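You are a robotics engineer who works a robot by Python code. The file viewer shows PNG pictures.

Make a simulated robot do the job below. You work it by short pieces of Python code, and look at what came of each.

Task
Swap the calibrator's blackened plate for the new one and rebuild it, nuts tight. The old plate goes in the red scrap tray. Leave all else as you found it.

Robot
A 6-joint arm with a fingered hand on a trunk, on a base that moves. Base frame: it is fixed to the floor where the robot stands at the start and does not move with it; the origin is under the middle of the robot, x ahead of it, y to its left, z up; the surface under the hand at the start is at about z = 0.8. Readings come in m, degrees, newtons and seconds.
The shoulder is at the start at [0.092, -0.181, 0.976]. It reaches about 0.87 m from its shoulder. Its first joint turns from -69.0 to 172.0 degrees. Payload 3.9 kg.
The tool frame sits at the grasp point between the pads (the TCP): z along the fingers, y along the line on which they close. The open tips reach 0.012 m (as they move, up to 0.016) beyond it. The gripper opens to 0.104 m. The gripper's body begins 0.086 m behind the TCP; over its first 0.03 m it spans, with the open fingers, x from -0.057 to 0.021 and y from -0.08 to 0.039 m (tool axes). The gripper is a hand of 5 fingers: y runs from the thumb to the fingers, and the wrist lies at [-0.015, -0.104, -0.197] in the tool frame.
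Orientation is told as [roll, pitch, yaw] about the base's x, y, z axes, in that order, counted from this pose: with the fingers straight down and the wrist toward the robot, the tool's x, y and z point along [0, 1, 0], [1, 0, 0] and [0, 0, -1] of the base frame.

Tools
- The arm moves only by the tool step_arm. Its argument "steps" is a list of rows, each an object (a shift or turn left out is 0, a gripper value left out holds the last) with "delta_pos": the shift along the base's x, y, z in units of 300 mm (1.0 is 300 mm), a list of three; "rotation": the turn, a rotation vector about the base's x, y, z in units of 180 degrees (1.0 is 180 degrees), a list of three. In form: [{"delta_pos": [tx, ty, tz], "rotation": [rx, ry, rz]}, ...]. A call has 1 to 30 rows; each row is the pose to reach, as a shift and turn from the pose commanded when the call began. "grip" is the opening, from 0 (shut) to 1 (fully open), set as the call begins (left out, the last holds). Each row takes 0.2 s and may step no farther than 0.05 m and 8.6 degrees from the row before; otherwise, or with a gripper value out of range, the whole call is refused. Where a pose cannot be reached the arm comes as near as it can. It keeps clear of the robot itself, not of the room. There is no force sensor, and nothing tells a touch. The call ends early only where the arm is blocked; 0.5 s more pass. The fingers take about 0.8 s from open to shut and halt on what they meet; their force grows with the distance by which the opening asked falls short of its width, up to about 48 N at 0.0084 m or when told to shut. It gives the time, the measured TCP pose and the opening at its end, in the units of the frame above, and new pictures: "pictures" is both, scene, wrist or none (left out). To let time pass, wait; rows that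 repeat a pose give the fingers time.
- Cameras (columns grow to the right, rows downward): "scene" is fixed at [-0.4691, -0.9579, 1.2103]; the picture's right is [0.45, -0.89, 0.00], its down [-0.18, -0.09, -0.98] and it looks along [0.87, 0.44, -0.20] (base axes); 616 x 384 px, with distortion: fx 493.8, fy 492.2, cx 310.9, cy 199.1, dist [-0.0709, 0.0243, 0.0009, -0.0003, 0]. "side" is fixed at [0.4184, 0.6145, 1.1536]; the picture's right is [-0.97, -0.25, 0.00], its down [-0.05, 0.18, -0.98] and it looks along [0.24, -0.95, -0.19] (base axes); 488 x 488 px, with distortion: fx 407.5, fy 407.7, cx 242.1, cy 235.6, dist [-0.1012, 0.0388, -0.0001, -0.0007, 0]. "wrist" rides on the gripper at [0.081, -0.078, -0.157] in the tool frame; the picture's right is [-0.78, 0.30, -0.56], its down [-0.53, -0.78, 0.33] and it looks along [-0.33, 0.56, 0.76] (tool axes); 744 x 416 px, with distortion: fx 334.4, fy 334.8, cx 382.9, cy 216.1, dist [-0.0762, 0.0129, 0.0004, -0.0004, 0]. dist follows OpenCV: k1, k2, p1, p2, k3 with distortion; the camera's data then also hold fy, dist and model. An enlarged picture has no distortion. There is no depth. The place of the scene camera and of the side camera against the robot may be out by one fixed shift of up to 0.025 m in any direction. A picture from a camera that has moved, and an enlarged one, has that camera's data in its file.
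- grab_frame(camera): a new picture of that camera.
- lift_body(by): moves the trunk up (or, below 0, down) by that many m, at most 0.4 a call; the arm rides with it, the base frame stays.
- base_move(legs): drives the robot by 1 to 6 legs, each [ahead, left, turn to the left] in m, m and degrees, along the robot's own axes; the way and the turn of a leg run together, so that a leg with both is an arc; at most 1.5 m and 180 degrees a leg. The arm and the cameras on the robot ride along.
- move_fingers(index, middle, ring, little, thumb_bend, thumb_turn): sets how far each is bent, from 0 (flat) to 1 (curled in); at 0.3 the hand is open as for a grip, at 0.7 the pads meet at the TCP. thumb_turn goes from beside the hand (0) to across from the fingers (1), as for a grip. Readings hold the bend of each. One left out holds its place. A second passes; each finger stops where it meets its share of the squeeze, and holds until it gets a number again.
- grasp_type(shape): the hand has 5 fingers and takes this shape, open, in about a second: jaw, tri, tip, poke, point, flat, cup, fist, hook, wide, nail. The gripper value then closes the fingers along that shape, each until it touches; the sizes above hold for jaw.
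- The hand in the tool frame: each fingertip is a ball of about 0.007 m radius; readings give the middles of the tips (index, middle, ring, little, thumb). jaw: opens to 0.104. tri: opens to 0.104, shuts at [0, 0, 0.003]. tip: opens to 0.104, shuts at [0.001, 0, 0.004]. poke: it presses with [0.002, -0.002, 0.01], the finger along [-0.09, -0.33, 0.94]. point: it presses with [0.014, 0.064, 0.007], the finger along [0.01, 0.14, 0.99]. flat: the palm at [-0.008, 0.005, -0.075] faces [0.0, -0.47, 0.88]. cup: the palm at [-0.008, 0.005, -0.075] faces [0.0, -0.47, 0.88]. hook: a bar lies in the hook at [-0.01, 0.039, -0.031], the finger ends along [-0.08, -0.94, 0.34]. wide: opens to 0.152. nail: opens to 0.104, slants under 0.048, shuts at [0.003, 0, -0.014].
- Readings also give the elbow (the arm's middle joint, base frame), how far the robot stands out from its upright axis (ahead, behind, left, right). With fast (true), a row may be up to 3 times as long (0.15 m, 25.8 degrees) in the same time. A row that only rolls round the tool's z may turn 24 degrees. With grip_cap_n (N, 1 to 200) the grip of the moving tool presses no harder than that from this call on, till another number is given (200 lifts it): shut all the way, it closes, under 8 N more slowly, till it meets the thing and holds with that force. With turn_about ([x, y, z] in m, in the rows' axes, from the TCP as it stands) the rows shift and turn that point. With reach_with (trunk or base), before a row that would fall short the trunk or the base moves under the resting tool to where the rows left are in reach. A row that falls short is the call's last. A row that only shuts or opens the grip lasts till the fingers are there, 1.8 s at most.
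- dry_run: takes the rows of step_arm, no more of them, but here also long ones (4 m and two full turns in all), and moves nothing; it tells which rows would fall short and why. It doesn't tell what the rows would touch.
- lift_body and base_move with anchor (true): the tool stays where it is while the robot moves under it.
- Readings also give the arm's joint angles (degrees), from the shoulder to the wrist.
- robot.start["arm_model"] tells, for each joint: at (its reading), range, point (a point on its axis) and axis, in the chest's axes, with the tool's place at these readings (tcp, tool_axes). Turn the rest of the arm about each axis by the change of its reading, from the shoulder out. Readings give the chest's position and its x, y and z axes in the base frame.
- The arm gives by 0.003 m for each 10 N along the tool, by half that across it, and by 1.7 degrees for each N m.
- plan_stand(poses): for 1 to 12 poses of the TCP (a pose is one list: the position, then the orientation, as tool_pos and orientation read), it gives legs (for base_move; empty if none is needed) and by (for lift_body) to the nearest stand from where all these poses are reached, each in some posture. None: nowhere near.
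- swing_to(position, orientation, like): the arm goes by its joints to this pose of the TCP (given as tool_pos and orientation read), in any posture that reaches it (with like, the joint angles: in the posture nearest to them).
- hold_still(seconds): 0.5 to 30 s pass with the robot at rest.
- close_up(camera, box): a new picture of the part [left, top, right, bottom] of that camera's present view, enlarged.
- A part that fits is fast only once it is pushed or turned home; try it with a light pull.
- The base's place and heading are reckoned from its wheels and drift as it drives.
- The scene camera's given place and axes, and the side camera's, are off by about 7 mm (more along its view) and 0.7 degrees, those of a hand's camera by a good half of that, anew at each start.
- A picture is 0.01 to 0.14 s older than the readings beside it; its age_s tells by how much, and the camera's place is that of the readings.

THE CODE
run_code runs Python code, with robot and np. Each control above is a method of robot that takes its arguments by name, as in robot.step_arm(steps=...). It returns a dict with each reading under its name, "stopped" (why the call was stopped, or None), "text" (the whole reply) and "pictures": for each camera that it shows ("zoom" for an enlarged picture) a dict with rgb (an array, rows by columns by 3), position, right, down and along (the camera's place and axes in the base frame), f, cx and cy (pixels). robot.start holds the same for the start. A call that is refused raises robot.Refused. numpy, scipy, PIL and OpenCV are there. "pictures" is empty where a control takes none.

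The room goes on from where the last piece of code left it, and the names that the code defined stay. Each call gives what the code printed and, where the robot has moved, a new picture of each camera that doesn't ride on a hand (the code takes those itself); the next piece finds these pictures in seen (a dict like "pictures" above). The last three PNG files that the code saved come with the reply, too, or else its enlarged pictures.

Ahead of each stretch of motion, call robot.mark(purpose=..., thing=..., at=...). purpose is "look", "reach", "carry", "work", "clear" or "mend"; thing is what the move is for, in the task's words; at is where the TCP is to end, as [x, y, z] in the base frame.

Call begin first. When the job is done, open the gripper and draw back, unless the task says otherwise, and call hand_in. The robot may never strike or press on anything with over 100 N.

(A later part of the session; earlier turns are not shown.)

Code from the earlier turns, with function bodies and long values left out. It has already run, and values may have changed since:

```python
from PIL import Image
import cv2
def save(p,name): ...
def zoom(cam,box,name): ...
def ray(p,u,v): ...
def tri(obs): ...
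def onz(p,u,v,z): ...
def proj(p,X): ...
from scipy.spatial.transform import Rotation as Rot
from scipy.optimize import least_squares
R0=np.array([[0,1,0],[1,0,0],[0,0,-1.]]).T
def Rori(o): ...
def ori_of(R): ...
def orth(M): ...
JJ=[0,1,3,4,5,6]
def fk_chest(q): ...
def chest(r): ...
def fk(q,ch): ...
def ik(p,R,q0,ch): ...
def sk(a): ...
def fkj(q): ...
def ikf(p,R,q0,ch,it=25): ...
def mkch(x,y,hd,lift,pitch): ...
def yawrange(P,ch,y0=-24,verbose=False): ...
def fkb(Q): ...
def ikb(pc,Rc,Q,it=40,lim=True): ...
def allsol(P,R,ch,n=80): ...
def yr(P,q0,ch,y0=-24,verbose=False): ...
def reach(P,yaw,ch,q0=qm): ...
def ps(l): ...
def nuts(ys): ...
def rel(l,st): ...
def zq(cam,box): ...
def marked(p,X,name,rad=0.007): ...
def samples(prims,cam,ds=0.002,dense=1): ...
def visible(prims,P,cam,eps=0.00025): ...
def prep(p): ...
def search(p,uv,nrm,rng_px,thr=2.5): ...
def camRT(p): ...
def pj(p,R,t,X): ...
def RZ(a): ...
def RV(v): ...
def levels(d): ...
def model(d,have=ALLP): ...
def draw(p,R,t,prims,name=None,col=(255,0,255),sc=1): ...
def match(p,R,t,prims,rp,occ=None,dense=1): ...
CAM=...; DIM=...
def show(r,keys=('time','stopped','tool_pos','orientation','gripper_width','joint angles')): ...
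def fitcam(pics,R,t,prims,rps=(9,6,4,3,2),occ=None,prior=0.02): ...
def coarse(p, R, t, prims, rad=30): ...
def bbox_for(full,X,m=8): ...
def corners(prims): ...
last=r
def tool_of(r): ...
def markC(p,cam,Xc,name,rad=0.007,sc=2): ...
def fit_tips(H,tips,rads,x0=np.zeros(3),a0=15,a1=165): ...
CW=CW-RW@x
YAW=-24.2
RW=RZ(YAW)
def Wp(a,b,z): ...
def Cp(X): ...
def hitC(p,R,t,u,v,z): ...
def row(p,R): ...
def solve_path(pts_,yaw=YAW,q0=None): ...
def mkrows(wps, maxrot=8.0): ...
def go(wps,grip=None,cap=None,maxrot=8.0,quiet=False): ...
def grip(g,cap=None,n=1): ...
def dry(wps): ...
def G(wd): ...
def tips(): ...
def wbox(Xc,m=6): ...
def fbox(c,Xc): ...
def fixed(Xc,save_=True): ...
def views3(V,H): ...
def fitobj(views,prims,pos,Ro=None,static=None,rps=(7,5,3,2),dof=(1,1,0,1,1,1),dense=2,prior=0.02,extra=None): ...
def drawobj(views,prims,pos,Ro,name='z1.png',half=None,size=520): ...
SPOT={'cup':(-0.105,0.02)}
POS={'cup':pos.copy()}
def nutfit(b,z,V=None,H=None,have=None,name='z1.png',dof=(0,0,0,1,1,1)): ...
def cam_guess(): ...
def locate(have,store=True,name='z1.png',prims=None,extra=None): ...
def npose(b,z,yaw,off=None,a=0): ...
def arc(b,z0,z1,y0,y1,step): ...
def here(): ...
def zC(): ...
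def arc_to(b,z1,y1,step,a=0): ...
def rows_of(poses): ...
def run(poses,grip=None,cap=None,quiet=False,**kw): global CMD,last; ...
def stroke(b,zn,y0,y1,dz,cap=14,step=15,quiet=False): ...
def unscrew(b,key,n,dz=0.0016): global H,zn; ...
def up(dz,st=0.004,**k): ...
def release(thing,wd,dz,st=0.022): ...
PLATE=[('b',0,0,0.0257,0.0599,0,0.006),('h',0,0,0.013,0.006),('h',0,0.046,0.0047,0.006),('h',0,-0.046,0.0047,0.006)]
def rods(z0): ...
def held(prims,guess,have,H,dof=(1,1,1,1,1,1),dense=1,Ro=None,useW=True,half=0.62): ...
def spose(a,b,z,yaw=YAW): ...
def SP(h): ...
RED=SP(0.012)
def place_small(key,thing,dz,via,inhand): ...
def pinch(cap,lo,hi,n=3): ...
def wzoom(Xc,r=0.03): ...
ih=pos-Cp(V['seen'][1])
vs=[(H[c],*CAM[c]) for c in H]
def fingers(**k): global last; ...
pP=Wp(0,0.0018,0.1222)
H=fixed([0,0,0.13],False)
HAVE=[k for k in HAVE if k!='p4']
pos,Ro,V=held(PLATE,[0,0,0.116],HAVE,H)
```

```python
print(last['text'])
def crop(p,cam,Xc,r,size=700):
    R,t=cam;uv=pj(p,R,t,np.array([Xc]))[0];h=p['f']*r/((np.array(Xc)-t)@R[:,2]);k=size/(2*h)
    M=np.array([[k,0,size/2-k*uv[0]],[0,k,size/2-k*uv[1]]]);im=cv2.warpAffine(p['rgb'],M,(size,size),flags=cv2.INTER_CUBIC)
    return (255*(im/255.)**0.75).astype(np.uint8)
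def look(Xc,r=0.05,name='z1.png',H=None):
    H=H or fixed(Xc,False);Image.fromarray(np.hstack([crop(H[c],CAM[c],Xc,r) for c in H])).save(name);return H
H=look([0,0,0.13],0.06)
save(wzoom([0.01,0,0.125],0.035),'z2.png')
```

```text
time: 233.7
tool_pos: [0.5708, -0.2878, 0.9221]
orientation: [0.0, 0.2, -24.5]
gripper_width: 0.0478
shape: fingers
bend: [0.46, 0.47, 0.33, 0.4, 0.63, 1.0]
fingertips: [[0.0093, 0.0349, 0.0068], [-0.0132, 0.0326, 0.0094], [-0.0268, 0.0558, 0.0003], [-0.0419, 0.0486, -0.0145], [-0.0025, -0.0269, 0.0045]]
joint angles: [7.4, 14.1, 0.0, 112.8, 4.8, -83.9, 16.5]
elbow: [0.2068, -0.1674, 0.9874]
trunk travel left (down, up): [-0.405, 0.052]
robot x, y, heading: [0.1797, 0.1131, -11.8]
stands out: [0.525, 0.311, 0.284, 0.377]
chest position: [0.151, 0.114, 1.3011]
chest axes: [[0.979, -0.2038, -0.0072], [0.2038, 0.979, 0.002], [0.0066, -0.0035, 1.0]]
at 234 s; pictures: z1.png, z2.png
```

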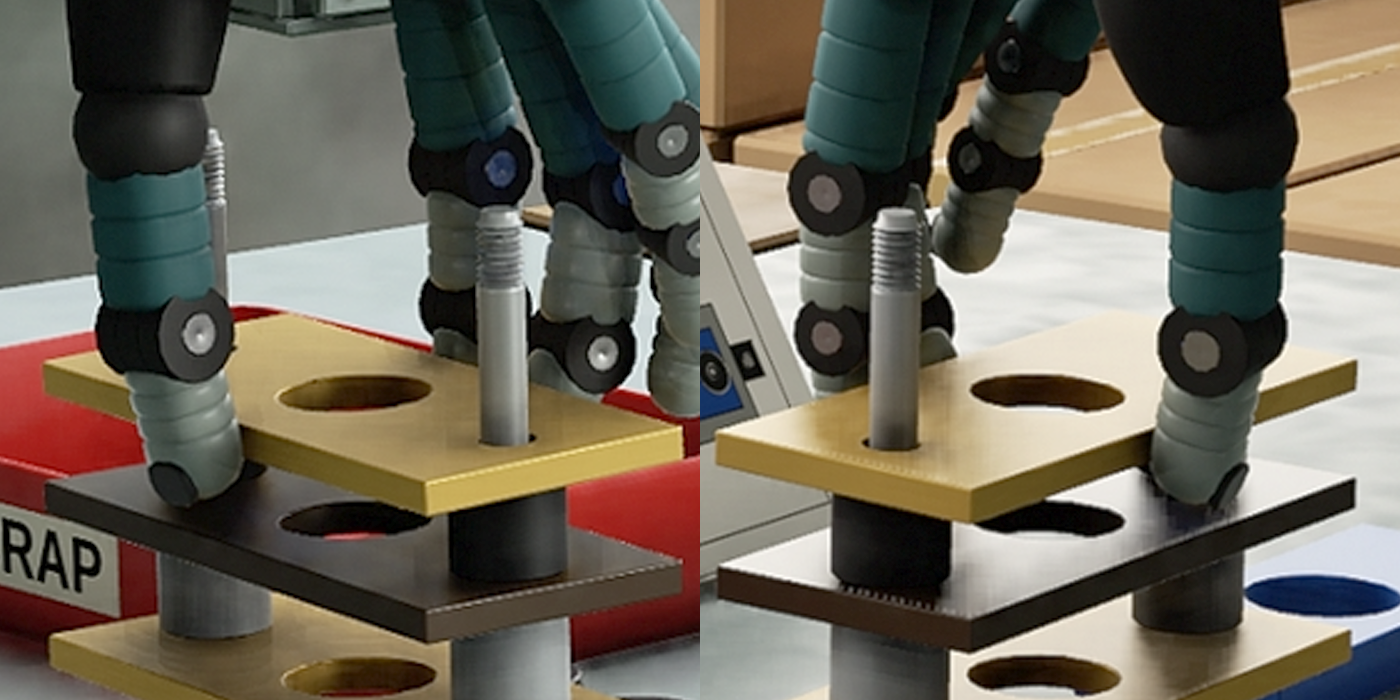

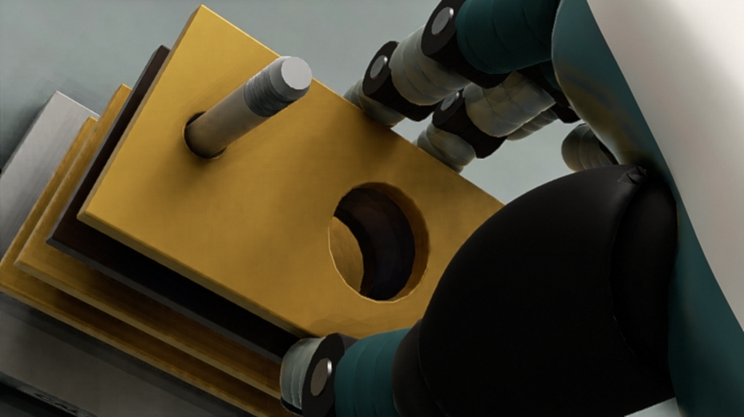

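```python
robot.mark(purpose='carry',thing='top brass plate',at=Wp(0,-0.158,0.019).tolist())
go([(Wp(-0.0025,0.0020,0.126),YAW,0.002),(Wp(-0.0028,0.0020,0.145),YAW,0.007)]);print(tips(),last['bend'])
H=fixed([0,0,0.145],False)
pos,Ro,V=held(PLATE,[0,0,0.1385],HAVE,H)
if abs(pos[2]-0.1385)<0.003 and np.degrees(Rot.from_matrix(Ro).magnitude())<6:
    go([(Wp(-0.0028,0.0020,0.182),YAW,0.008)]);print(tips(),last['bend'])
    H=fixed([0,0,0.17],False)
    pos,Ro,V=held(PLATE,[0,0,pos[2]+0.037],HAVE,H,Ro=Ro)
```

```text
t 235.3 | C [ -4.7   1.7 141.3] yaw -0.2 err mm [-1.9 -0.3 -3.7] deg [ 0.   0.6 -0.2] width 0.0479
[[9.8, 37.0, 6.4], [-12.2, 33.7, 9.0], [-26.8, 55.8, 0.3], [-41.9, 48.6, -14.5], [-2.2, -25.6, 5.0]] [0.44, 0.47, 0.33, 0.39, 0.64, 1.0]
  obj at [ -0.42   0.83 138.98] rot [-0.53 -2.68  0.58] n 277 med 0.80 in 0.50
  seen tool in C [ -4.8   2.1 141.7] vs cmd [-2.   0.1 -3.3] [-0.03  0.43 -0.06] (397, 0.24, 0.82)
t 236.8 | C [ -3.3   1.3 181.9] yaw -0.1 err mm [-0.5 -0.7 -0.1] deg [ 0.1 -0.  -0.1] width 0.0202
[[9.0, 30.3, 7.2], [-12.6, 26.8, 8.8], [-26.8, 55.8, 0.3], [-43.6, 53.7, -16.5], [-2.4, -2.8, 2.3]] [0.5, 0.52, 0.33, 0.34, 0.75, 1.0]
  obj at [ -1.63   4.34 176.27] rot [ 0.17 -1.88  3.27] n 221 med 0.76 in 0.51
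  seen tool in C [ -2.6   1.9 183.6] vs cmd [ 0.2 -0.1  1.6] [-0.09 -0.05 -0.02] (357, 0.25, 0.81)
at 237 s; pictures: scene, side, z1.png
```

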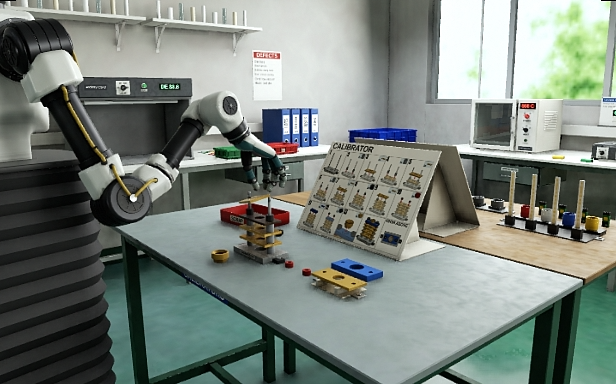

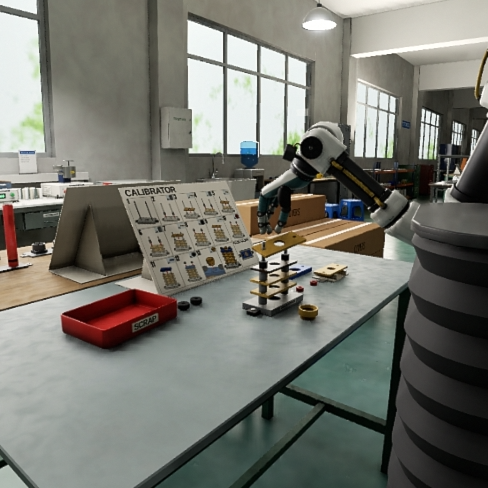

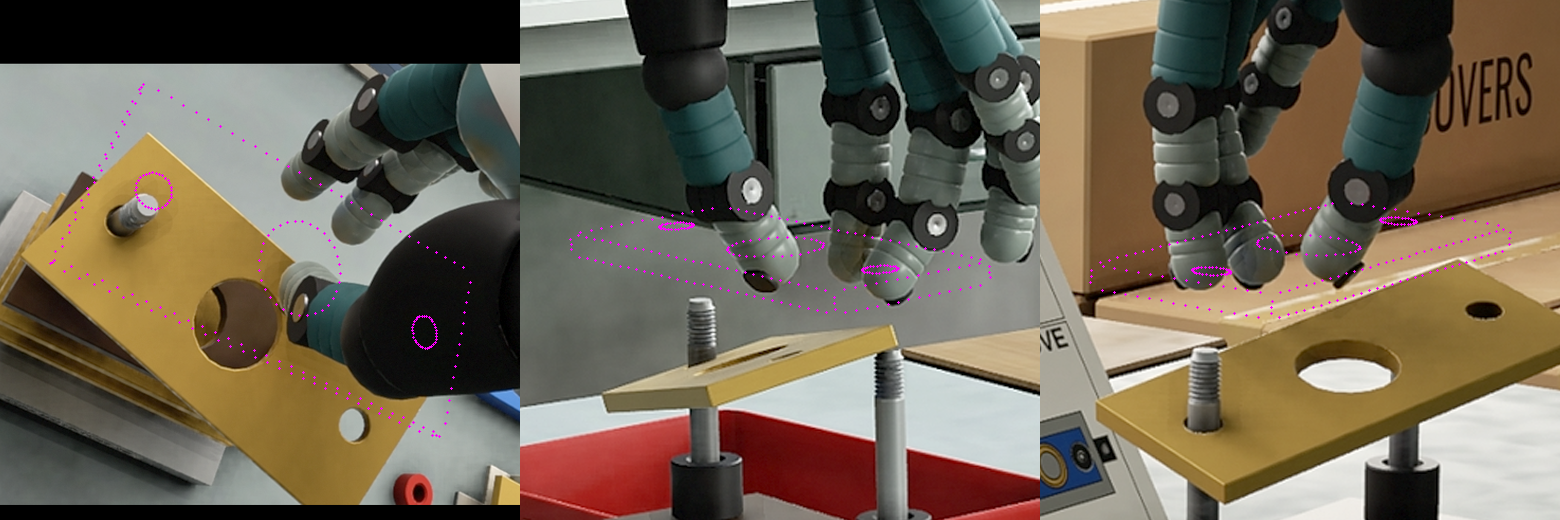

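```python
H=look([0,0,0.15],0.075,'z2.png')
pw=zq('wrist',wbox(np.array([[-0.07,-0.07,0.16],[0.04,0.07,0.16],[0.04,-0.07,0.16],[-0.05,0.08,0.0]])));save(pw,'z3.png')
Image.fromarray(np.hstack([cv2.resize(H['scene']['rgb'],None,fx=1.5,fy=1.5,interpolation=cv2.INTER_CUBIC)[:576,:],np.vstack([H['side']['rgb'],np.zeros((88,488,3),np.uint8)])])).save('z1.png')
```

```text
at 237 s; pictures: z2.png, z3.png, z1.png
```

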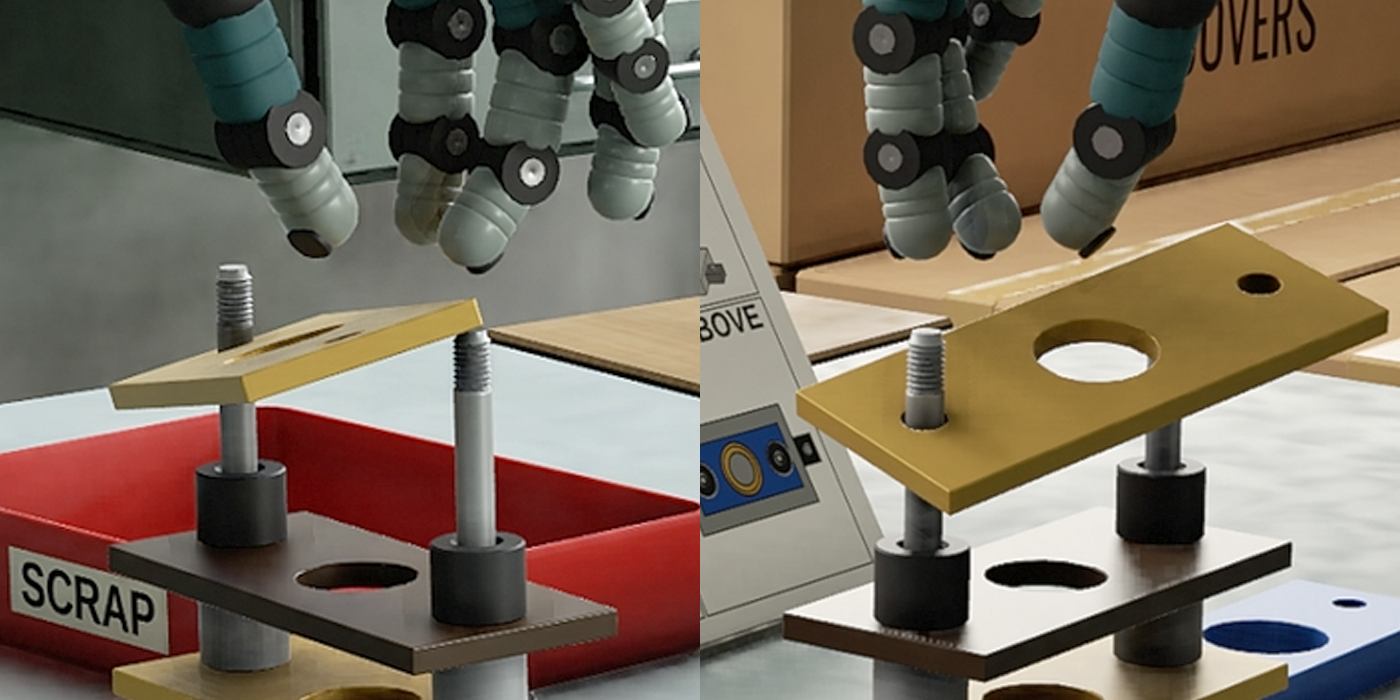

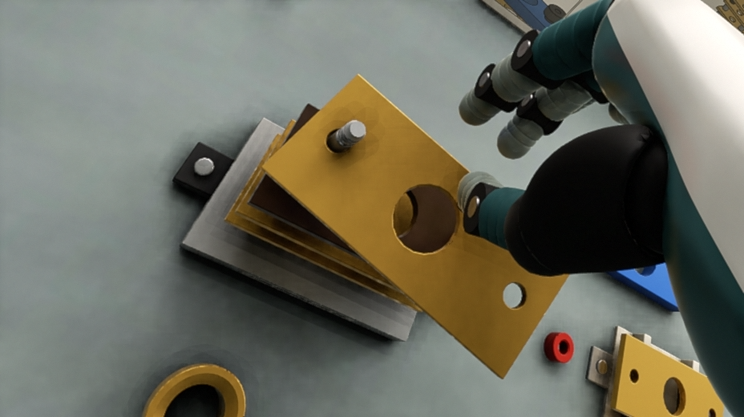

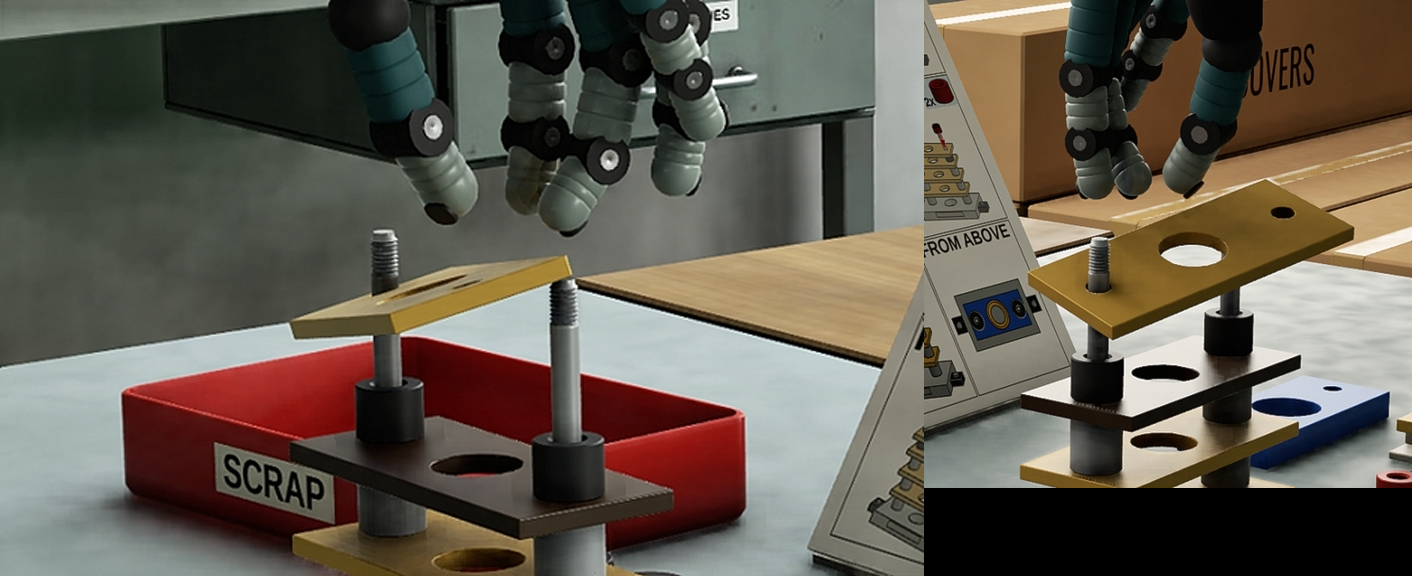

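```python
px,py=0.0257,0.0599
ob=[('side',105,269,[px,py,.006]),('side',189,328,[-px,py,.006]),('side',430,227,[-px,-py,.006]),('side',344,178,[px,-py,.006]),('side',268,249,[0,0,.006]),('side',358,212,[0,-.046,.006]),
('scene',290/1.5,319/1.5,[-px,py,.006]),('scene',392/1.5,316/1.5,[-px,-py,.006]),('scene',567/1.5,255/1.5,[px,-py,.006])]
s=least_squares(lambda x:np.concatenate([pj(H[c],*CAM[c],(RV(x[:3])@np.array(X)+x[3:])[None])[0]-[u,v] for c,u,v,X in ob]),[0,0,0,0,0,0.145])
print(s.x,np.abs(s.fun).max())
R,t=cam_guess();st=model(DIM,HAVE)
vs=[(H[c],*CAM[c]) for c in H]
pos,Ro=fitobj(vs,PLATE,s.x[3:],RV(s.x[:3]),dof=(1,1,1,1,1,1),dense=1,rps=(4,3,2))
drawobj([(pw,V['R'],V['t'])]+vs,PLATE,pos,Ro,half=0.62)
print(Ro,'euler xyz',Rot.from_matrix(Ro).as_euler('xyz',degrees=True),'tilt',np.degrees(np.arccos(Ro[2,2])))
for nm,X in (('holeL',[0,.046,.003]),('holeR',[0,-.046,.003]),('corner+-',[px,-py,0]),('corner--',[-px,-py,0]),('corner-+',[-px,py,0]),('edge+',[px,0,0.003]),('edge-',[-px,0,0.003])):print(nm,(Ro@X+pos)*1e3)
print('rodR top in plate',Ro.T@(np.array([0,-.046,.162])-pos)*1e3)
PJ=(pos.copy(),Ro.copy())
```

```text
[-0.2373 -0.2138 -0.2791 -0.013   0.0016  0.147 ] 2.032020129781017
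  obj at [-13.34   2.69 147.02] rot [-13.7  -11.27 -16.12] n 476 med 0.34 in 0.86
[[ 0.9419  0.2964 -0.1579]
 [-0.25    0.9328  0.2595]
 [ 0.2242 -0.2049  0.9528]] euler xyz [-12.1386 -12.9544 -14.8641] tilt 17.68152736010369
holeL [ -0.1803  46.382  140.4504]
holeR [-27.4447 -39.4388 159.3036]
corner+- [ -6.8826 -59.6085 165.0551]
corner-- [-55.2982 -46.7587 153.5325]
corner-+ [-19.7951  64.9949 128.9824]
edge+ [ 10.3953  -2.9534 155.6383]
edge- [-38.0203   9.8965 144.1157]
rodR top in plate [ 28.096  -44.5397  -0.4666]
at 237 s; pictures: z1.png
```

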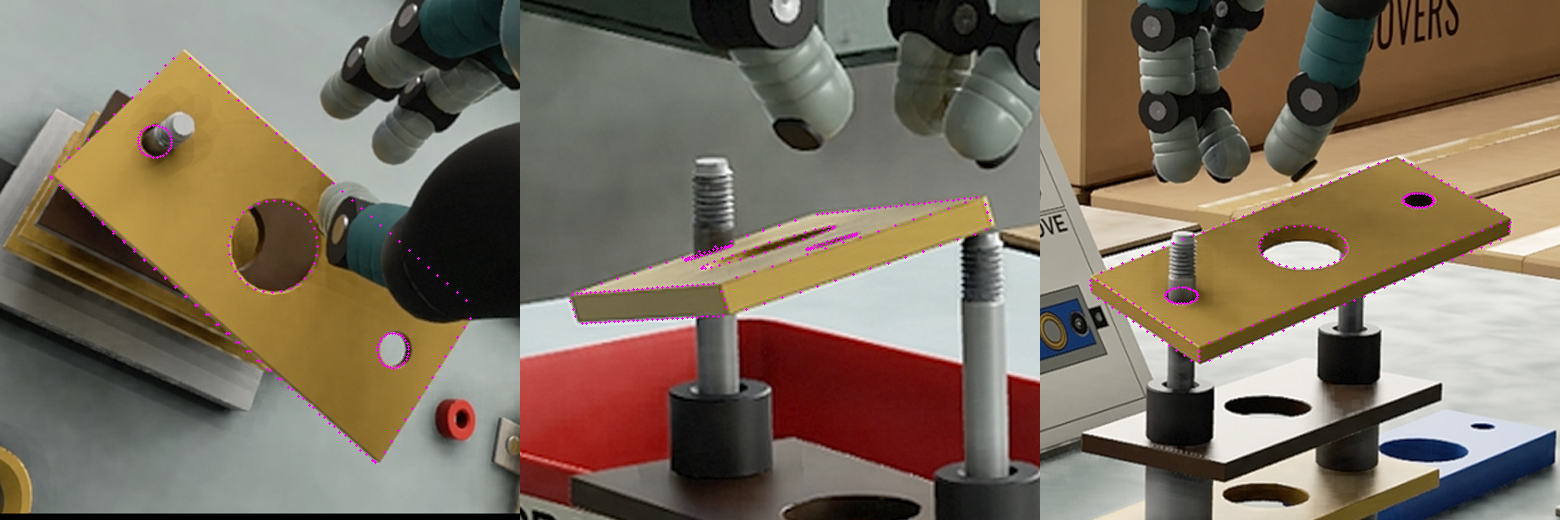

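```python
def tool_for(pos,Ro,hold=np.array([0,0,0.0066])):
    # TCP pose that holds a part (pos, Ro in C) at 'hold' in the part's frame
    return Wp(*(pos+Ro@hold)),RW@Ro@R0
pg,Rg=tool_for(*PJ)
pa=pg-Rg[:,2]*0.03
print(Cp(pg),Cp(pa),ori_of(Rg))
hL=PJ[0]+PJ[1]@np.array([0,0.046,0.003])
def plate_pose(h,Ro): return h-Ro@np.array([0,0.046,0.003]),Ro
R1=RZ(-4)@PJ[1];R2=RZ(-20)
seq=[(pa,Rg,0.01),(pg,Rg,0.008),(*tool_for(*plate_pose(hL,R1)),0.005),(*tool_for(*plate_pose(hL,R2)),0.005),(*tool_for(*plate_pose(hL+[0,0,0.035],R2)),0.01)]
print(dry(seq))
q=np.array(last['joint angles'])[JJ];ch=chest(last)
for p_,R_,_ in seq:
    q,e,s=ikf(p_,R_,q,ch);print(q.round(0),round(e,4),round(s,3))
```

```text
[-0.0144  0.0044  0.1533] [-0.0191  0.0122  0.1819] [-12.1386 -12.9544 -39.0641]
would fall short: row 3, 4, 5, 6, 7, 8 (row 3: the arm would meet the robot's body; short by 0.003 m and 3.0 degrees; another posture of the arm reaches the last pose; with reach_with the robot looks 
[  8.  -7. 116. -36. -80.  15.] 0.0 0.086
[  5.  -5. 113. -35. -75.  19.] 0.0 0.088
[  6.  -6. 112. -39. -76.  22.] 0.0 0.089
[ 10.   6. 114. -13. -91.  29.] 0.0 0.082
[ 13.   6. 117. -13. -97.  27.] 0.0 0.076
at 237 s; pictures: scene, side
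```

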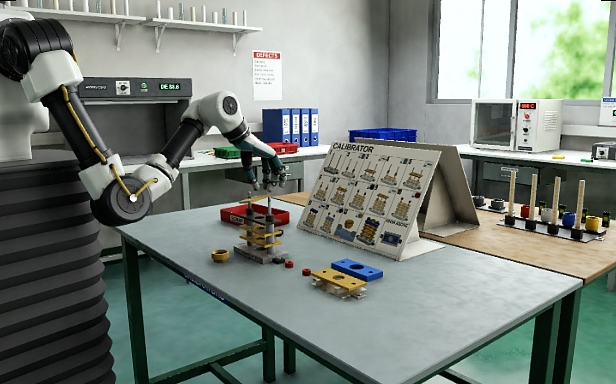

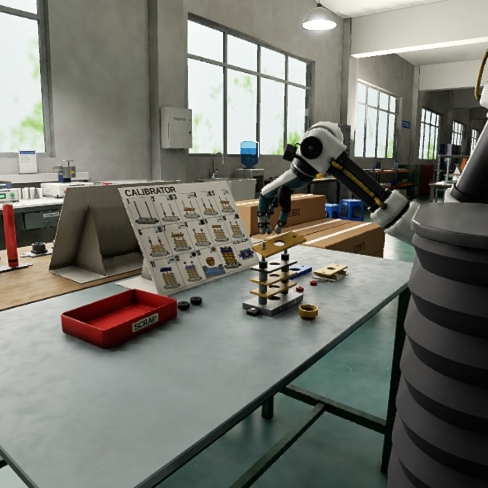

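```python
print(robot.dry_run(steps=rows_of(mkrows(seq[:2])))['text'][:600])
for dy in(0,-0.006):
  for rr in(0,3,5):
    for yy in(0,4,7):
      for pp in(0,2):
        D=Rot.from_euler('xyz',[rr,pp,yy],degrees=True).as_matrix()
        def tf(pos,Ro): return Wp(*(pos+Ro@np.array([0,dy,0.0066]))),RW@Ro@D@R0
        pg,Rg=tf(*PJ);pa=pg+RW@PJ[1][:,2]*0.025
        Rm=RV(Rot.from_matrix(R2@PJ[1].T).as_rotvec()*0.2)@RZ(-2)@PJ[1]
        sq=[(pa,Rg,0.01),(pg,Rg,0.008),(*tf(*plate_pose(hL,Rm)),0.005),(*tf(*plate_pose(hL,R2)),0.005)]
        print(dy,rr,yy,pp,dry(sq)[:60])
```

```text
would fall short: row 3, 4, 5, 6, 7 (row 3: the arm would meet the robot's body; short by 0.003 m and 3.0 degrees; the last pose is in reach with the trunk moved by -0.1 m; with reach_with the robot looks for a place from which the rows are in reach)
fingertips at the last pose, as now bent (base frame): [[0.59, -0.296, 0.95], [0.573, -0.311, 0.952], [0.585, -0.335, 0.97], [0.573, -0.341, 0.989], [0.557, -0.282, 0.95]]
0 0 0 0 would fall short: row 3, 4, 5, 6, 7 (row 3: the arm would me
0 0 0 2 would fall short: row 4, 5, 6, 7, 8 (row 4: the arm would me
0 0 4 0 would fall short: row 4, 5, 6 (row 4: the arm would meet the
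0 0 4 2 would fall short: row 4, 5 (row 4: the arm would meet the ro
0 0 7 0 every row is in reach
0 0 7 2 every row is in reach
0 3 0 0 would fall short: row 4 (row 4: the arm would meet the robot
0 3 0 2 every row is in reach
0 3 4 0 every row is in reach
0 3 4 2 every row is in reach
0 3 7 0 every row is in reach
0 3 7 2 every row is in reach
0 5 0 0 every row is in reach
0 5 0 2 every row is in reach
0 5 4 0 every row is in reach
0 5 4 2 every row is in reach
0 5 7 0 every row is in reach
0 5 7 2 every row is in reach
-0.006 0 0 0 would fall short: row 4, 5, 6 (row 4: the arm would meet the
-0.006 0 0 2 would fall short: row 4 (row 4: the arm would meet the robot
-0.006 0 4 0 every row is in reach
-0.006 0 4 2 every row is in reach
-0.006 0 7 0 every row is in reach
-0.006 0 7 2 every row is in reach
-0.006 3 0 0 every row is in reach
-0.006 3 0 2 every row is in reach
-0.006 3 4 0 every row is in reach
-0.006 3 4 2 every row is in reach
-0.006 3 7 0 every row is in reach
-0.006 3 7 2 every row is in reach
-0.006 5 0 0 every row is in reach
-0.006 5 0 2 every row is in reach
-0.006 5 4 0 every row is in reach
-0.006 5 4 2 every row is in reach
-0.006 5 7 0 every row is in reach
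-0.006 5 7 2 every row is in reach
at 237 s; pictures: scene, side
```

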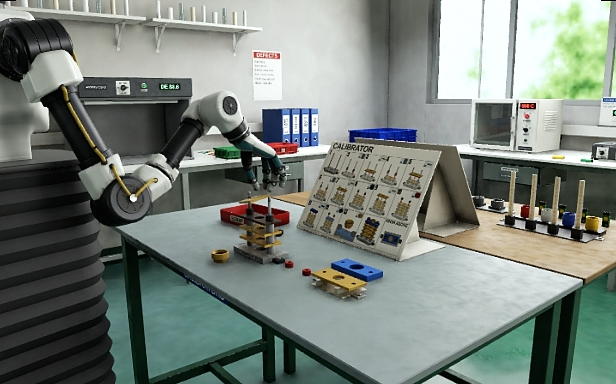

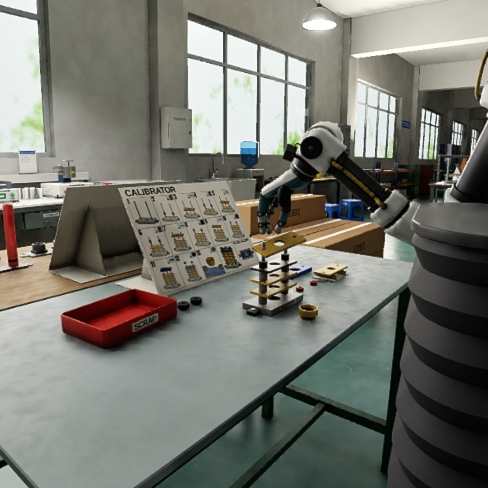

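```python
D=Rot.from_euler('xyz',[3.5,1,2],degrees=True).as_matrix();HOLD=np.array([0,-0.002,0.0066])
def tf(pos,Ro): return Wp(*(pos+Ro@HOLD)),RW@Ro@D@R0
pg,Rg=tf(*PJ);pa=pg+RW@PJ[1][:,2]*0.027
print(dry([(pa,Rg,0.01),(pg,Rg,0.007)]))
robot.mark(purpose='mend',thing='top brass plate, cocked on the left rod',at=pg.tolist())
last=robot.grasp_type(shape='tri');print(tips())
go([(pa,Rg,0.008),(pg,Rg,0.007)],grip=G(0.072),maxrot=6);print(tips())
H=look([-0.012,0,0.155],0.07,'z2.png')
pos,Ro,V=held(PLATE,PJ[0],HAVE,H,Ro=PJ[1])
Rt,pt=V['seen'];T=(np.array(last['fingertips'])@Rt.T+pt-CW)@RW;print('tips in plate frame',((T-pos)@Ro*1e3).round(1))
```

```text
every row is in reach
[[8.8, 55.5, 4.4], [-7.8, 59.1, 3.9], [-25.5, -8.0, -52.4], [-36.5, -8.1, -58.7], [-0.2, -56.3, 3.0]]
t 240.5 | C [-15.2   3.  154.5] yaw -12.8 err mm [-0.3  0.5  0.8] deg [-0.12  0.18  0.25] width 0.0762
[[8.9, 43.6, 3.7], [-7.7, 44.2, 3.9], [-25.2, -6.8, -55.4], [-35.9, -8.2, -61.4], [0.4, -43.7, 3.6]]
  obj at [-13.13   2.54 147.06] rot [-13.7  -11.3  -16.13] n 437 med 0.37 in 0.83
  seen tool in C [-14.6   3.1 153.4] vs cmd [ 0.4  0.5 -0.3] [-0.44  0.55  0.31] (445, 0.27, 0.81)
tips in plate frame [[ 43.    9.7   2.2]
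 [ 44.3  -6.8   1.1]
 [ -4.4 -29.6  60.6]
 [ -5.2 -40.6  66. ]
 [-43.8  -2.6   3.9]]
at 240 s; pictures: scene, side, z2.png, z1.png
```

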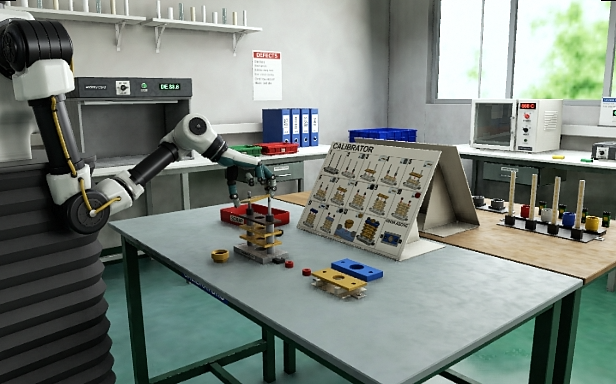

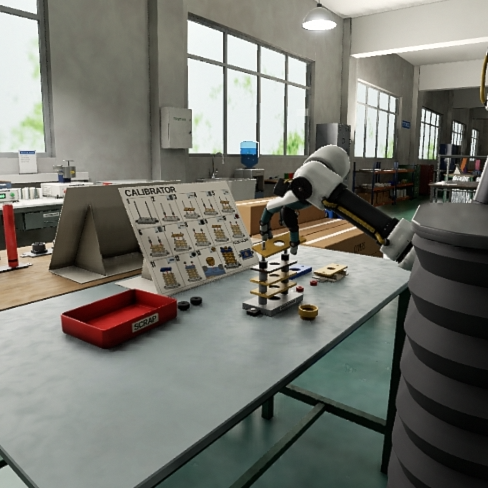

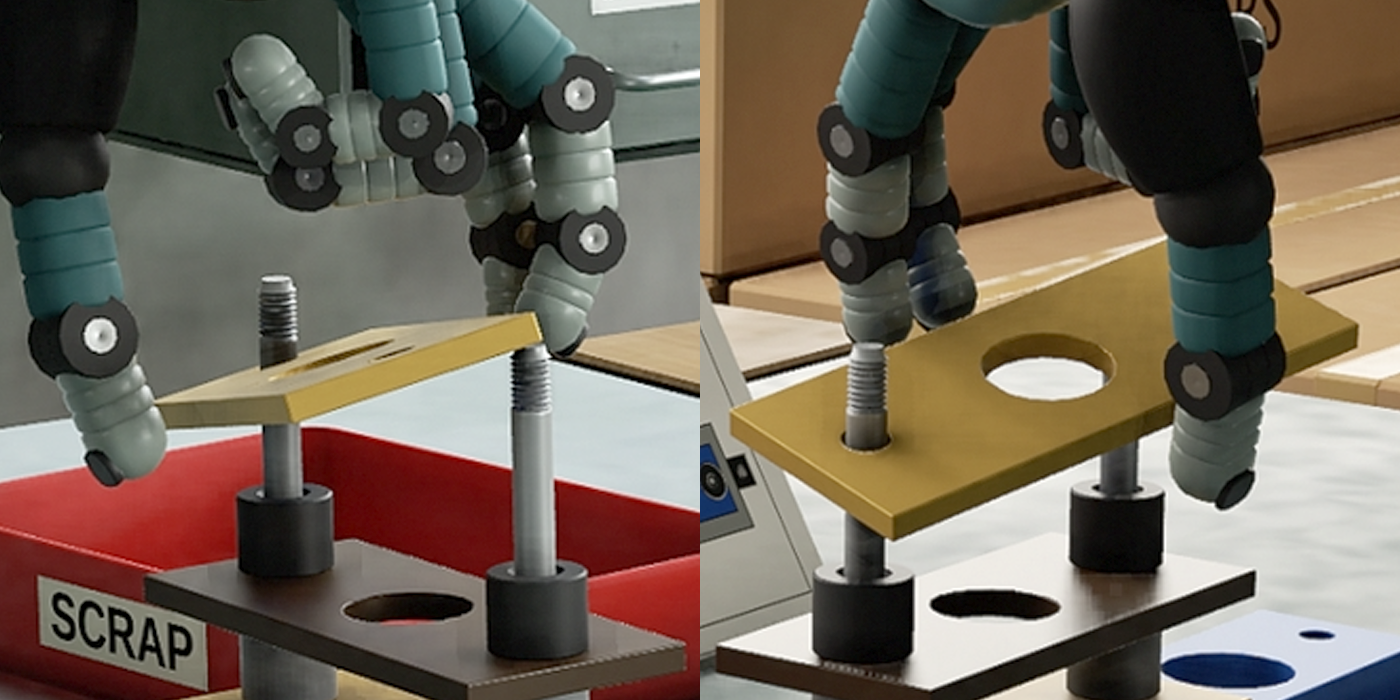

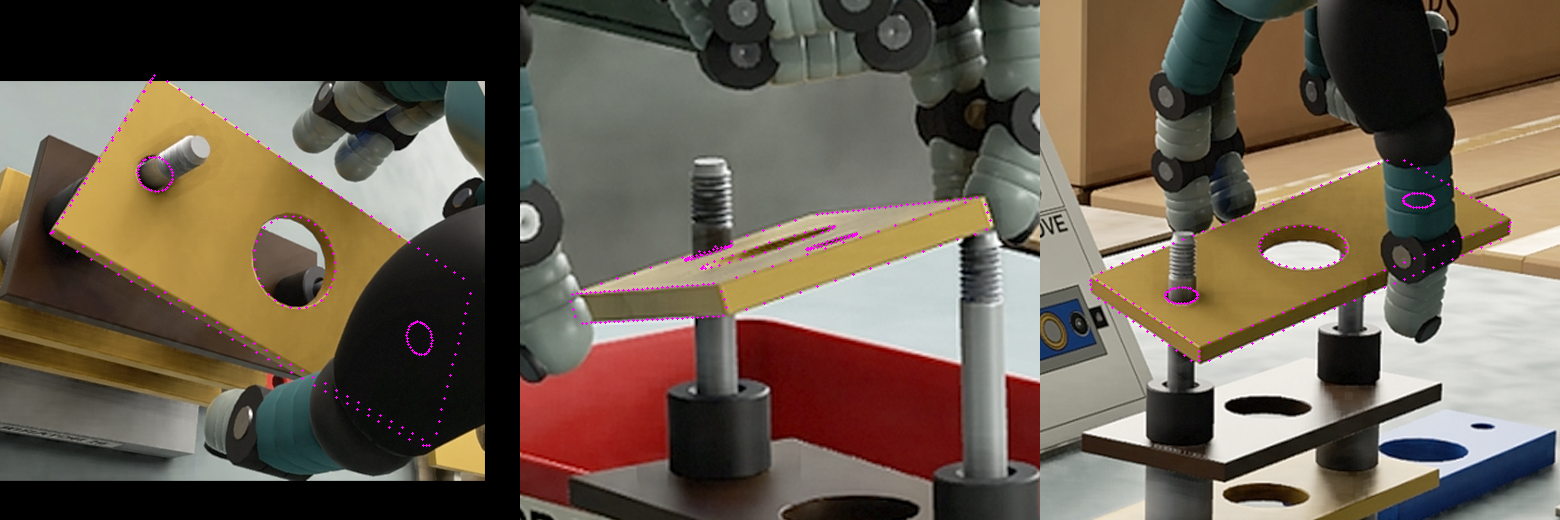

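```python
pinch(22,0.04,0.054,n=3)
H=fixed([-0.012,0,0.155],False)
pos,Ro,V=held(PLATE,PJ[0],HAVE,H,Ro=PJ[1])
def tips_in(pos,Ro,V):
    Rt,pt=V['seen'];T=(np.array(last['fingertips'])@Rt.T+pt-CW)@RW;print('  tips in part',((T-pos)@Ro*1e3).round(1)[[0,1,4]].tolist())
tips_in(pos,Ro,V)
print('holeL',(pos+Ro@[0,.046,.003])*1e3,'rodR top in plate',Ro.T@(np.array([0,-.046,.162])-pos)*1e3)
```

```text
t 245.4 | C [-15.2   3.1 155. ] yaw -12.8 err mm [-0.2  0.6  1.3] deg [-0.03  0.16  0.27] width 0.0
[[8.6, 3.9, 3.8], [-9.2, 8.1, 4.2], [-25.2, -6.8, -55.4], [-35.9, -8.2, -61.4], [-0.5, -5.1, 3.1]]
Traceback (most recent call last):
  File "code65", line 2, in <module>
    pinch(22,0.04,0.054,n=3)
    ~~~~~^^^^^^^^^^^^^^^^^^^
  File "code52", line 9, in pinch
    if not lo<last['gripper_width']<hi: raise RuntimeError('grip width %.4f'%last['gripper_width'])
                                        ^^^^^^^^^^^^^^^^^^^^^^^^^^^^^^^^^^^^^^^^^^^^^^^^^^^^^^^^^^^
RuntimeError: grip width 0.0000
at 245 s; pictures: scene, side
```

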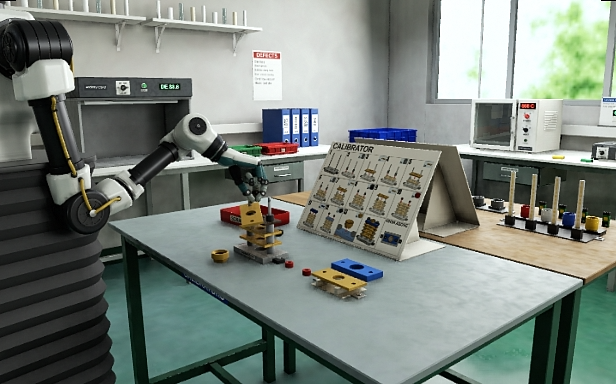

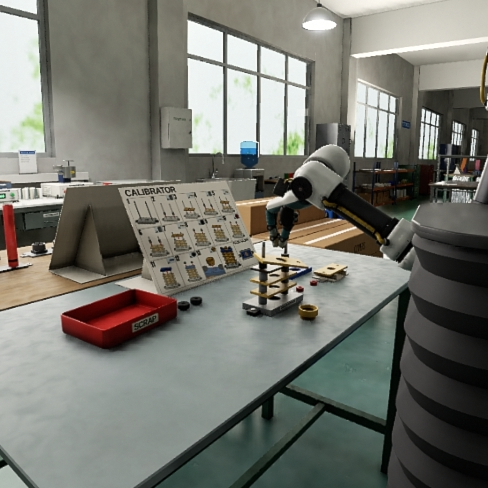

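```python
H=fixed([-0.015,0.01,0.13],False)
Image.fromarray(np.hstack([cv2.resize(H['scene']['rgb'],None,fx=1.5,fy=1.5,interpolation=cv2.INTER_CUBIC)[:576,:],np.vstack([H['side']['rgb'],np.zeros((88,488,3),np.uint8)])])).save('z1.png')
pw=zq('wrist',wbox(np.array([[-0.1,-0.05,0.12],[0.04,0.07,0.16],[0.04,-0.07,0.16],[-0.05,0.08,0.0]])));save(pw,'z3.png')
```

```text
at 245 s; pictures: z1.png, z3.png
```

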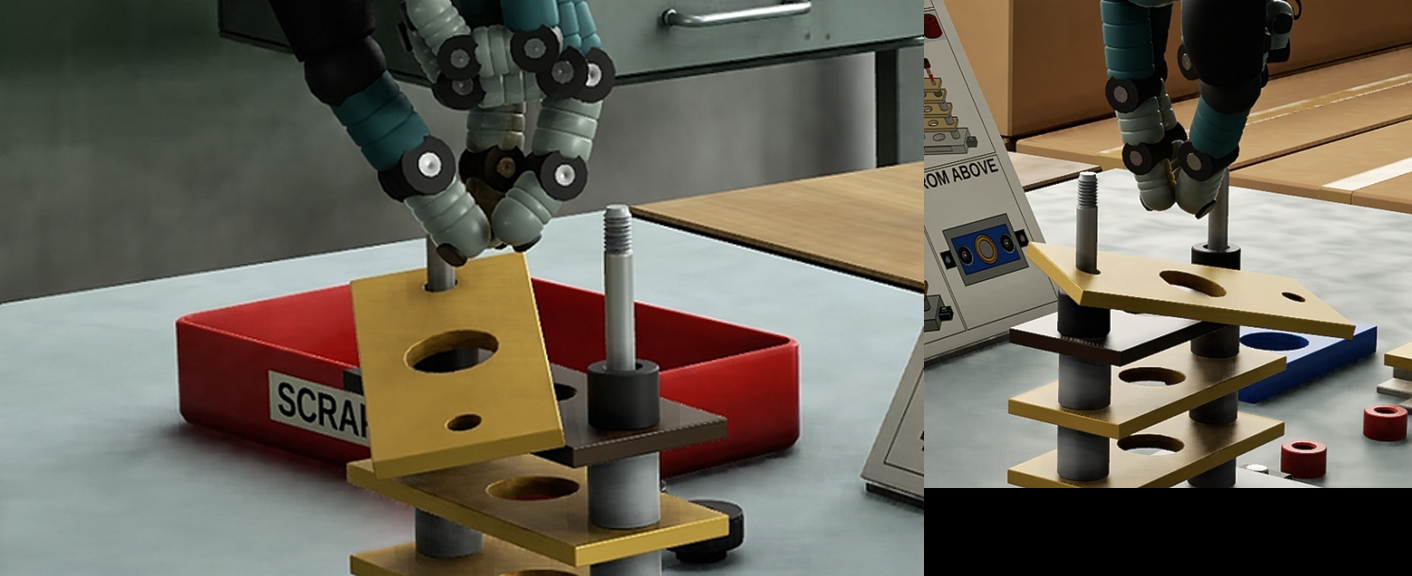

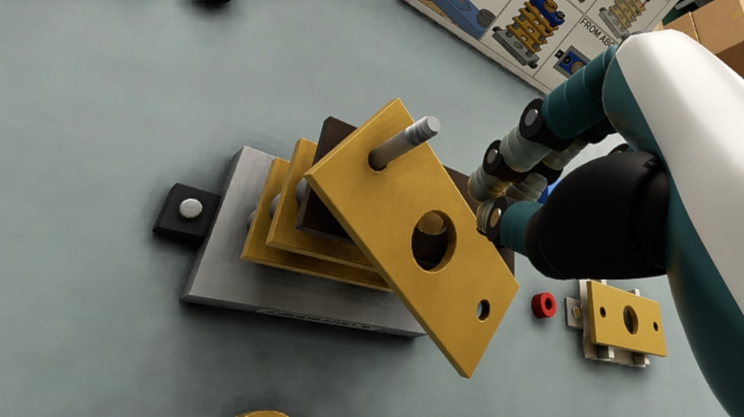

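```python
ob=[('side',106,242,[px,py,.006]),('side',158,292,[-px,py,.006]),('side',431,325,[-px,-py,.006]),('side',367,277,[px,-py,.006]),('side',268,283,[0,0,.006]),('side',370,297,[0,-.046,.006]),
('scene',351/1.5,281/1.5,[-px,py,.006]),('scene',523/1.5,252/1.5,[px,py,.006]),('scene',562/1.5,428/1.5,[px,-py,.006]),('scene',372/1.5,461/1.5,[-px,-py,.006])]
s=least_squares(lambda x:np.concatenate([pj(H[c],*CAM[c],(RV(x[:3])@np.array(X)+x[3:])[None])[0]-[u,v] for c,u,v,X in ob]),[0,0,-0.5,-0.02,0,0.11])
print(s.x,np.abs(s.fun).max())
vs=[(H[c],*CAM[c]) for c in H]
pos,Ro=fitobj(vs,PLATE,s.x[3:],RV(s.x[:3]),dof=(1,1,1,1,1,1),dense=1,rps=(4,3,2))
drawobj([(pw,V['R'],V['t'])]+vs,PLATE,pos,Ro,half=0.62)
print(Ro,'euler xyz',Rot.from_matrix(Ro).as_euler('xyz',degrees=True),'tilt',np.degrees(np.arccos(Ro[2,2])))
for nm,X in (('holeL',[0,.046,.003]),('holeR',[0,-.046,.003]),('corner+-',[px,-py,0]),('corner--',[-px,-py,0]),('corner-+',[-px,py,0]),('edge+',[px,0,0.003]),('edge-',[-px,0,0.003])):print(nm,(Ro@X+pos)*1e3)
for bb in np.arange(0.06,-0.061,-0.02):print('black plate edge b',bb,'in plate frame',(Ro.T@(np.array([-px,bb,0.1])-pos)*1e3).round(1))
PJ=(pos.copy(),Ro.copy())
```

```text
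[ 0.1681 -0.1909 -0.513  -0.0207  0.0066  0.1086] 1.1043268836600504
  obj at [-20.7    6.58 108.85] rot [  9.91 -10.94 -29.12] n 458 med 0.27 in 0.83
[[ 0.8566  0.4651 -0.2236]
 [-0.4972  0.8598 -0.1166]
 [ 0.138   0.211   0.9677]] euler xyz [ 12.3008  -7.9322 -30.1344] tilt 14.603380398300235
holeL [  0.0179  45.7794 121.4579]
holeR [-42.7693 -33.3181 102.0454]
corner+- [-26.5491 -57.6978  99.7559]
corner-- [-70.5771 -32.1403  92.6627]
corner-+ [-14.8608  70.8584 117.9412]
edge+ [  0.6383  -6.5481 115.2983]
edge- [-43.3897  19.0093 108.205 ]
black plate edge b 0.06 in plate frame [-32.1  41.7 -13.7]
black plate edge b 0.039999999999999994 in plate frame [-22.1  24.5 -11.3]
black plate edge b 0.01999999999999999 in plate frame [-12.2   7.3  -9. ]
black plate edge b -1.3877787807814457e-17 in plate frame [-2.2 -9.8 -6.7]
black plate edge b -0.020000000000000018 in plate frame [  7.7 -27.   -4.3]
black plate edge b -0.04000000000000002 in plate frame [ 17.7 -44.2  -2. ]
black plate edge b -0.060000000000000026 in plate frame [ 27.6 -61.4   0.3]
at 245 s; pictures: z1.png
```

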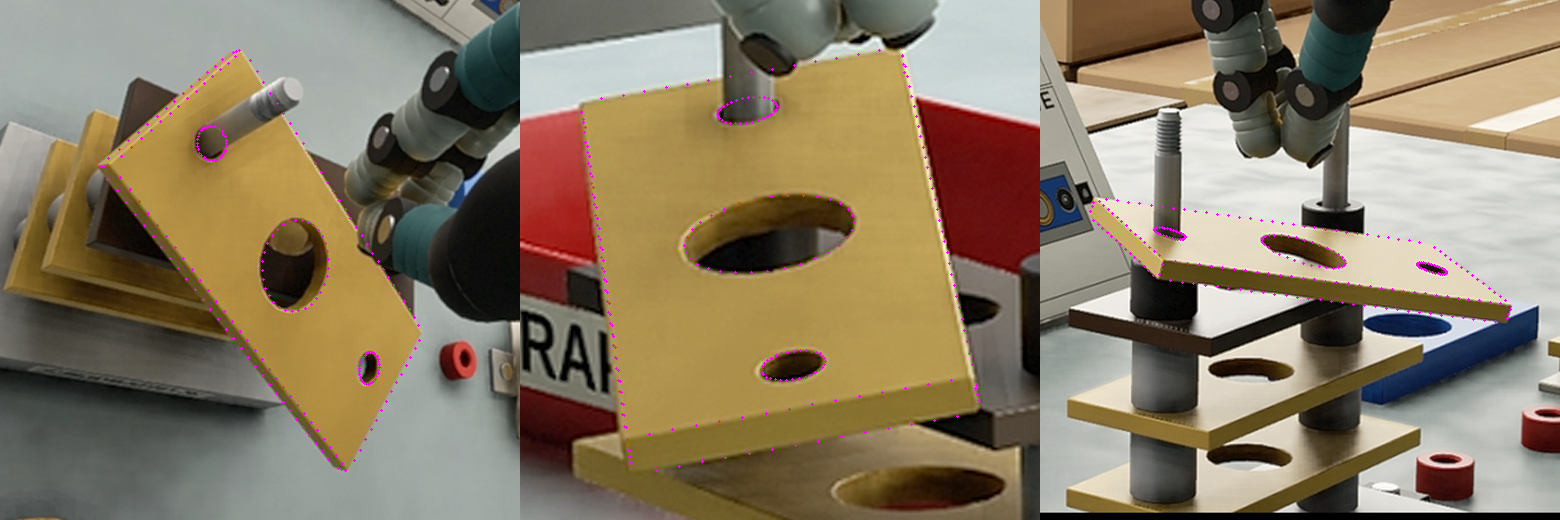

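```python
def hand_caps(y):
    # rough capsules (mm) of the three-finger shape with tips at +-y
    ch_=[([(8.5,y,4),(8.5,y*0.72+17,-11),(9.5,y*0.45+28,-37),(12,36,-80)],7.7),([(-8.5,y,4),(-8.5,y*0.72+19,-12),(-9,y*0.45+34,-41),(-9,36,-84)],7.7),
         ([(-25,-7,-55),(-26,-2,-36),(-27,20,-33),(-28,22,-75)],7.7),([(-36,-8,-61),(-40,-4,-43),(-45,13,-42),(-47,15,-75)],7.7),
         ([(0,-y,3),(0,-y*0.72-15,-19),(0,-y*0.4-26,-52)],9.5),([(0,-y*0.4-26,-58),(0,-35,-95)],16)]
    P=[];Rr=[];N=[]
    for k,(pts_,r) in enumerate(ch_):
        for a,b in zip(pts_[:-1],pts_[1:]):
            for s in np.linspace(0,1,9):P.append(np.array(a)+s*(np.array(b)-np.array(a)));Rr.append(r);N.append(k)
    return np.array(P)*1e-3,np.array(Rr)*1e-3,np.array(N)
NM=['index','middle','ring','little','thumb','thumb base']
def clearance(poses,y,cyls):
    P,Rr,N=hand_caps(y);out=[]
    for p,R in poses:
        X=(P@R.T+p-CW)@RW;best=(9,'')
        for nm,(a,b,r,zt) in cyls.items():
            dr=np.hypot(X[:,0]-a,X[:,1]-b)-r;dz=X[:,2]-zt
            d=np.where((dr<0)&(dz<0),np.maximum(dr,dz),np.hypot(np.maximum(dr,0),np.maximum(dz,0)))-Rr;i=d.argmin()
            if d[i]<best[0]:best=(d[i],NM[N[i]]+'-'+nm)
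        out.append('%.0f %s'%(best[0]*1e3,best[1]))
    return out
CY={'rodL':(0,.046,.004,.162),'rodR':(0,-.046,.004,.162),'spR':(0,-.046,.01,.116)}
hL=PJ[0]+PJ[1]@np.array([0,0.046,0.003])
for dy in(0.004,0.009):
    HOLD=np.array([0.001,dy,0.006]);D=np.eye(3)
    pg,Rg=tf(*PJ);pa=pg+RW@PJ[1][:,2]*0.024
    R2=RZ(-30)
    sq=[(pa,Rg,0.008),(pg,Rg,0.006),(*tf(*plate_pose(hL,R2)),0.005),(*tf(*plate_pose(hL+[0,0,0.05],R2)),0.01)]
    print(dy,Cp(pa),dry(sq));print(clearance(mkrows(sq,6),40,CY))
print(clearance(here(),57,CY),clearance(here(),40,CY))
```

```text
0.004 [-0.0247  0.006   0.1389] every row is in reach
['23 middle-rodR', '21 middle-rodR', '18 middle-rodR', '13 middle-rodR', '8 middle-rodR', '8 middle-rodR', '8 middle-rodR', '8 middle-rodR', '8 middle-rodR', '11 middle-rodR', '12 middle-spR', '12 middle-spR', '16 ring-rodR', '17 middle-rodR', '17 middle-rodR', '18 middle-rodR', '19 middle-rodR']
0.009 [-0.0224  0.0103  0.1399] every row is in reach
['24 middle-rodR', '23 middle-rodR', '21 middle-rodR', '17 middle-rodR', '13 middle-rodR', '13 middle-rodR', '13 middle-rodR', '13 middle-rodR', '13 middle-rodR', '16 middle-rodR', '17 ring-rodR', '17 middle-spR', '18 ring-rodR', '22 ring-rodR', '22 middle-rodR', '23 middle-rodR', '24 middle-rodR']
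['31 ring-rodR'] ['26 middle-rodR']
at 245 s; pictures: scene, side
```

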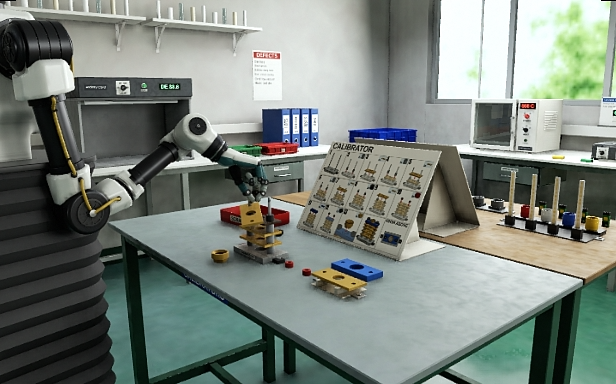

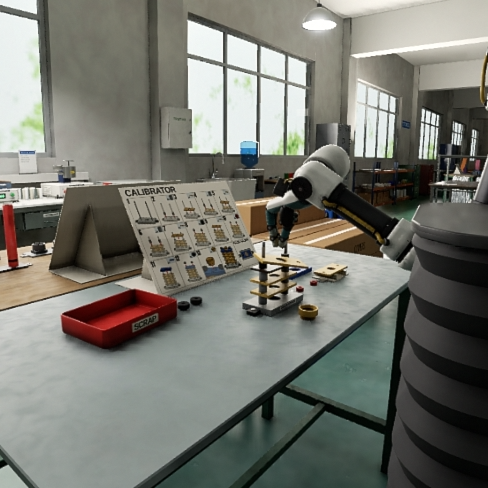

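```python
HOLD=np.array([0.001,0.005,0.006])
pg,Rg=tf(*PJ);pa=pg+RW@PJ[1][:,2]*0.024
robot.mark(purpose='mend',thing='top brass plate, hanging on the left rod',at=pg.tolist())
run(here()+mkrows([(pa,Rg,0.008),(pg,Rg,0.006)],6),grip=G(0.066));print(tips())
H=look([-0.018,0.005,0.125],0.07,'z2.png')
pos,Ro,V=held(PLATE,PJ[0],HAVE,H,Ro=PJ[1])
def tips_in(pos,Ro,V):
    Rt,pt=V['seen'];T=(np.array(last['fingertips'])@Rt.T+pt-CW)@RW;print('  tips in part',((T-pos)@Ro*1e3).round(1)[[0,1,4]].tolist())
tips_in(pos,Ro,V)
```

```text
t 248.8 | C [-20.1   8.5 114.8] yaw -29.9 err mm [-1.2 -1.2 -1.1] deg [0.07 0.11 0.23] width 0.0672
[[9.1, 40.8, 3.6], [-9.3, 40.5, 4.0], [-25.2, -6.8, -55.4], [-35.9, -8.2, -61.4], [-0.4, -42.2, 2.9]]
  obj at [-20.9    6.9  108.95] rot [  9.91 -10.93 -29.08] n 442 med 0.30 in 0.80
  seen tool in C [-19.1  10.2 115. ] vs cmd [-0.2  0.5 -0.8] [-0.32  0.34  0.29] (192, 0.32, 0.77)
  tips in part [[41.5, 14.2, 1.3], [41.3, -4.2, 1.0], [-41.4, 4.4, 2.3]]
at 249 s; pictures: scene, side, z2.png, z1.png
```

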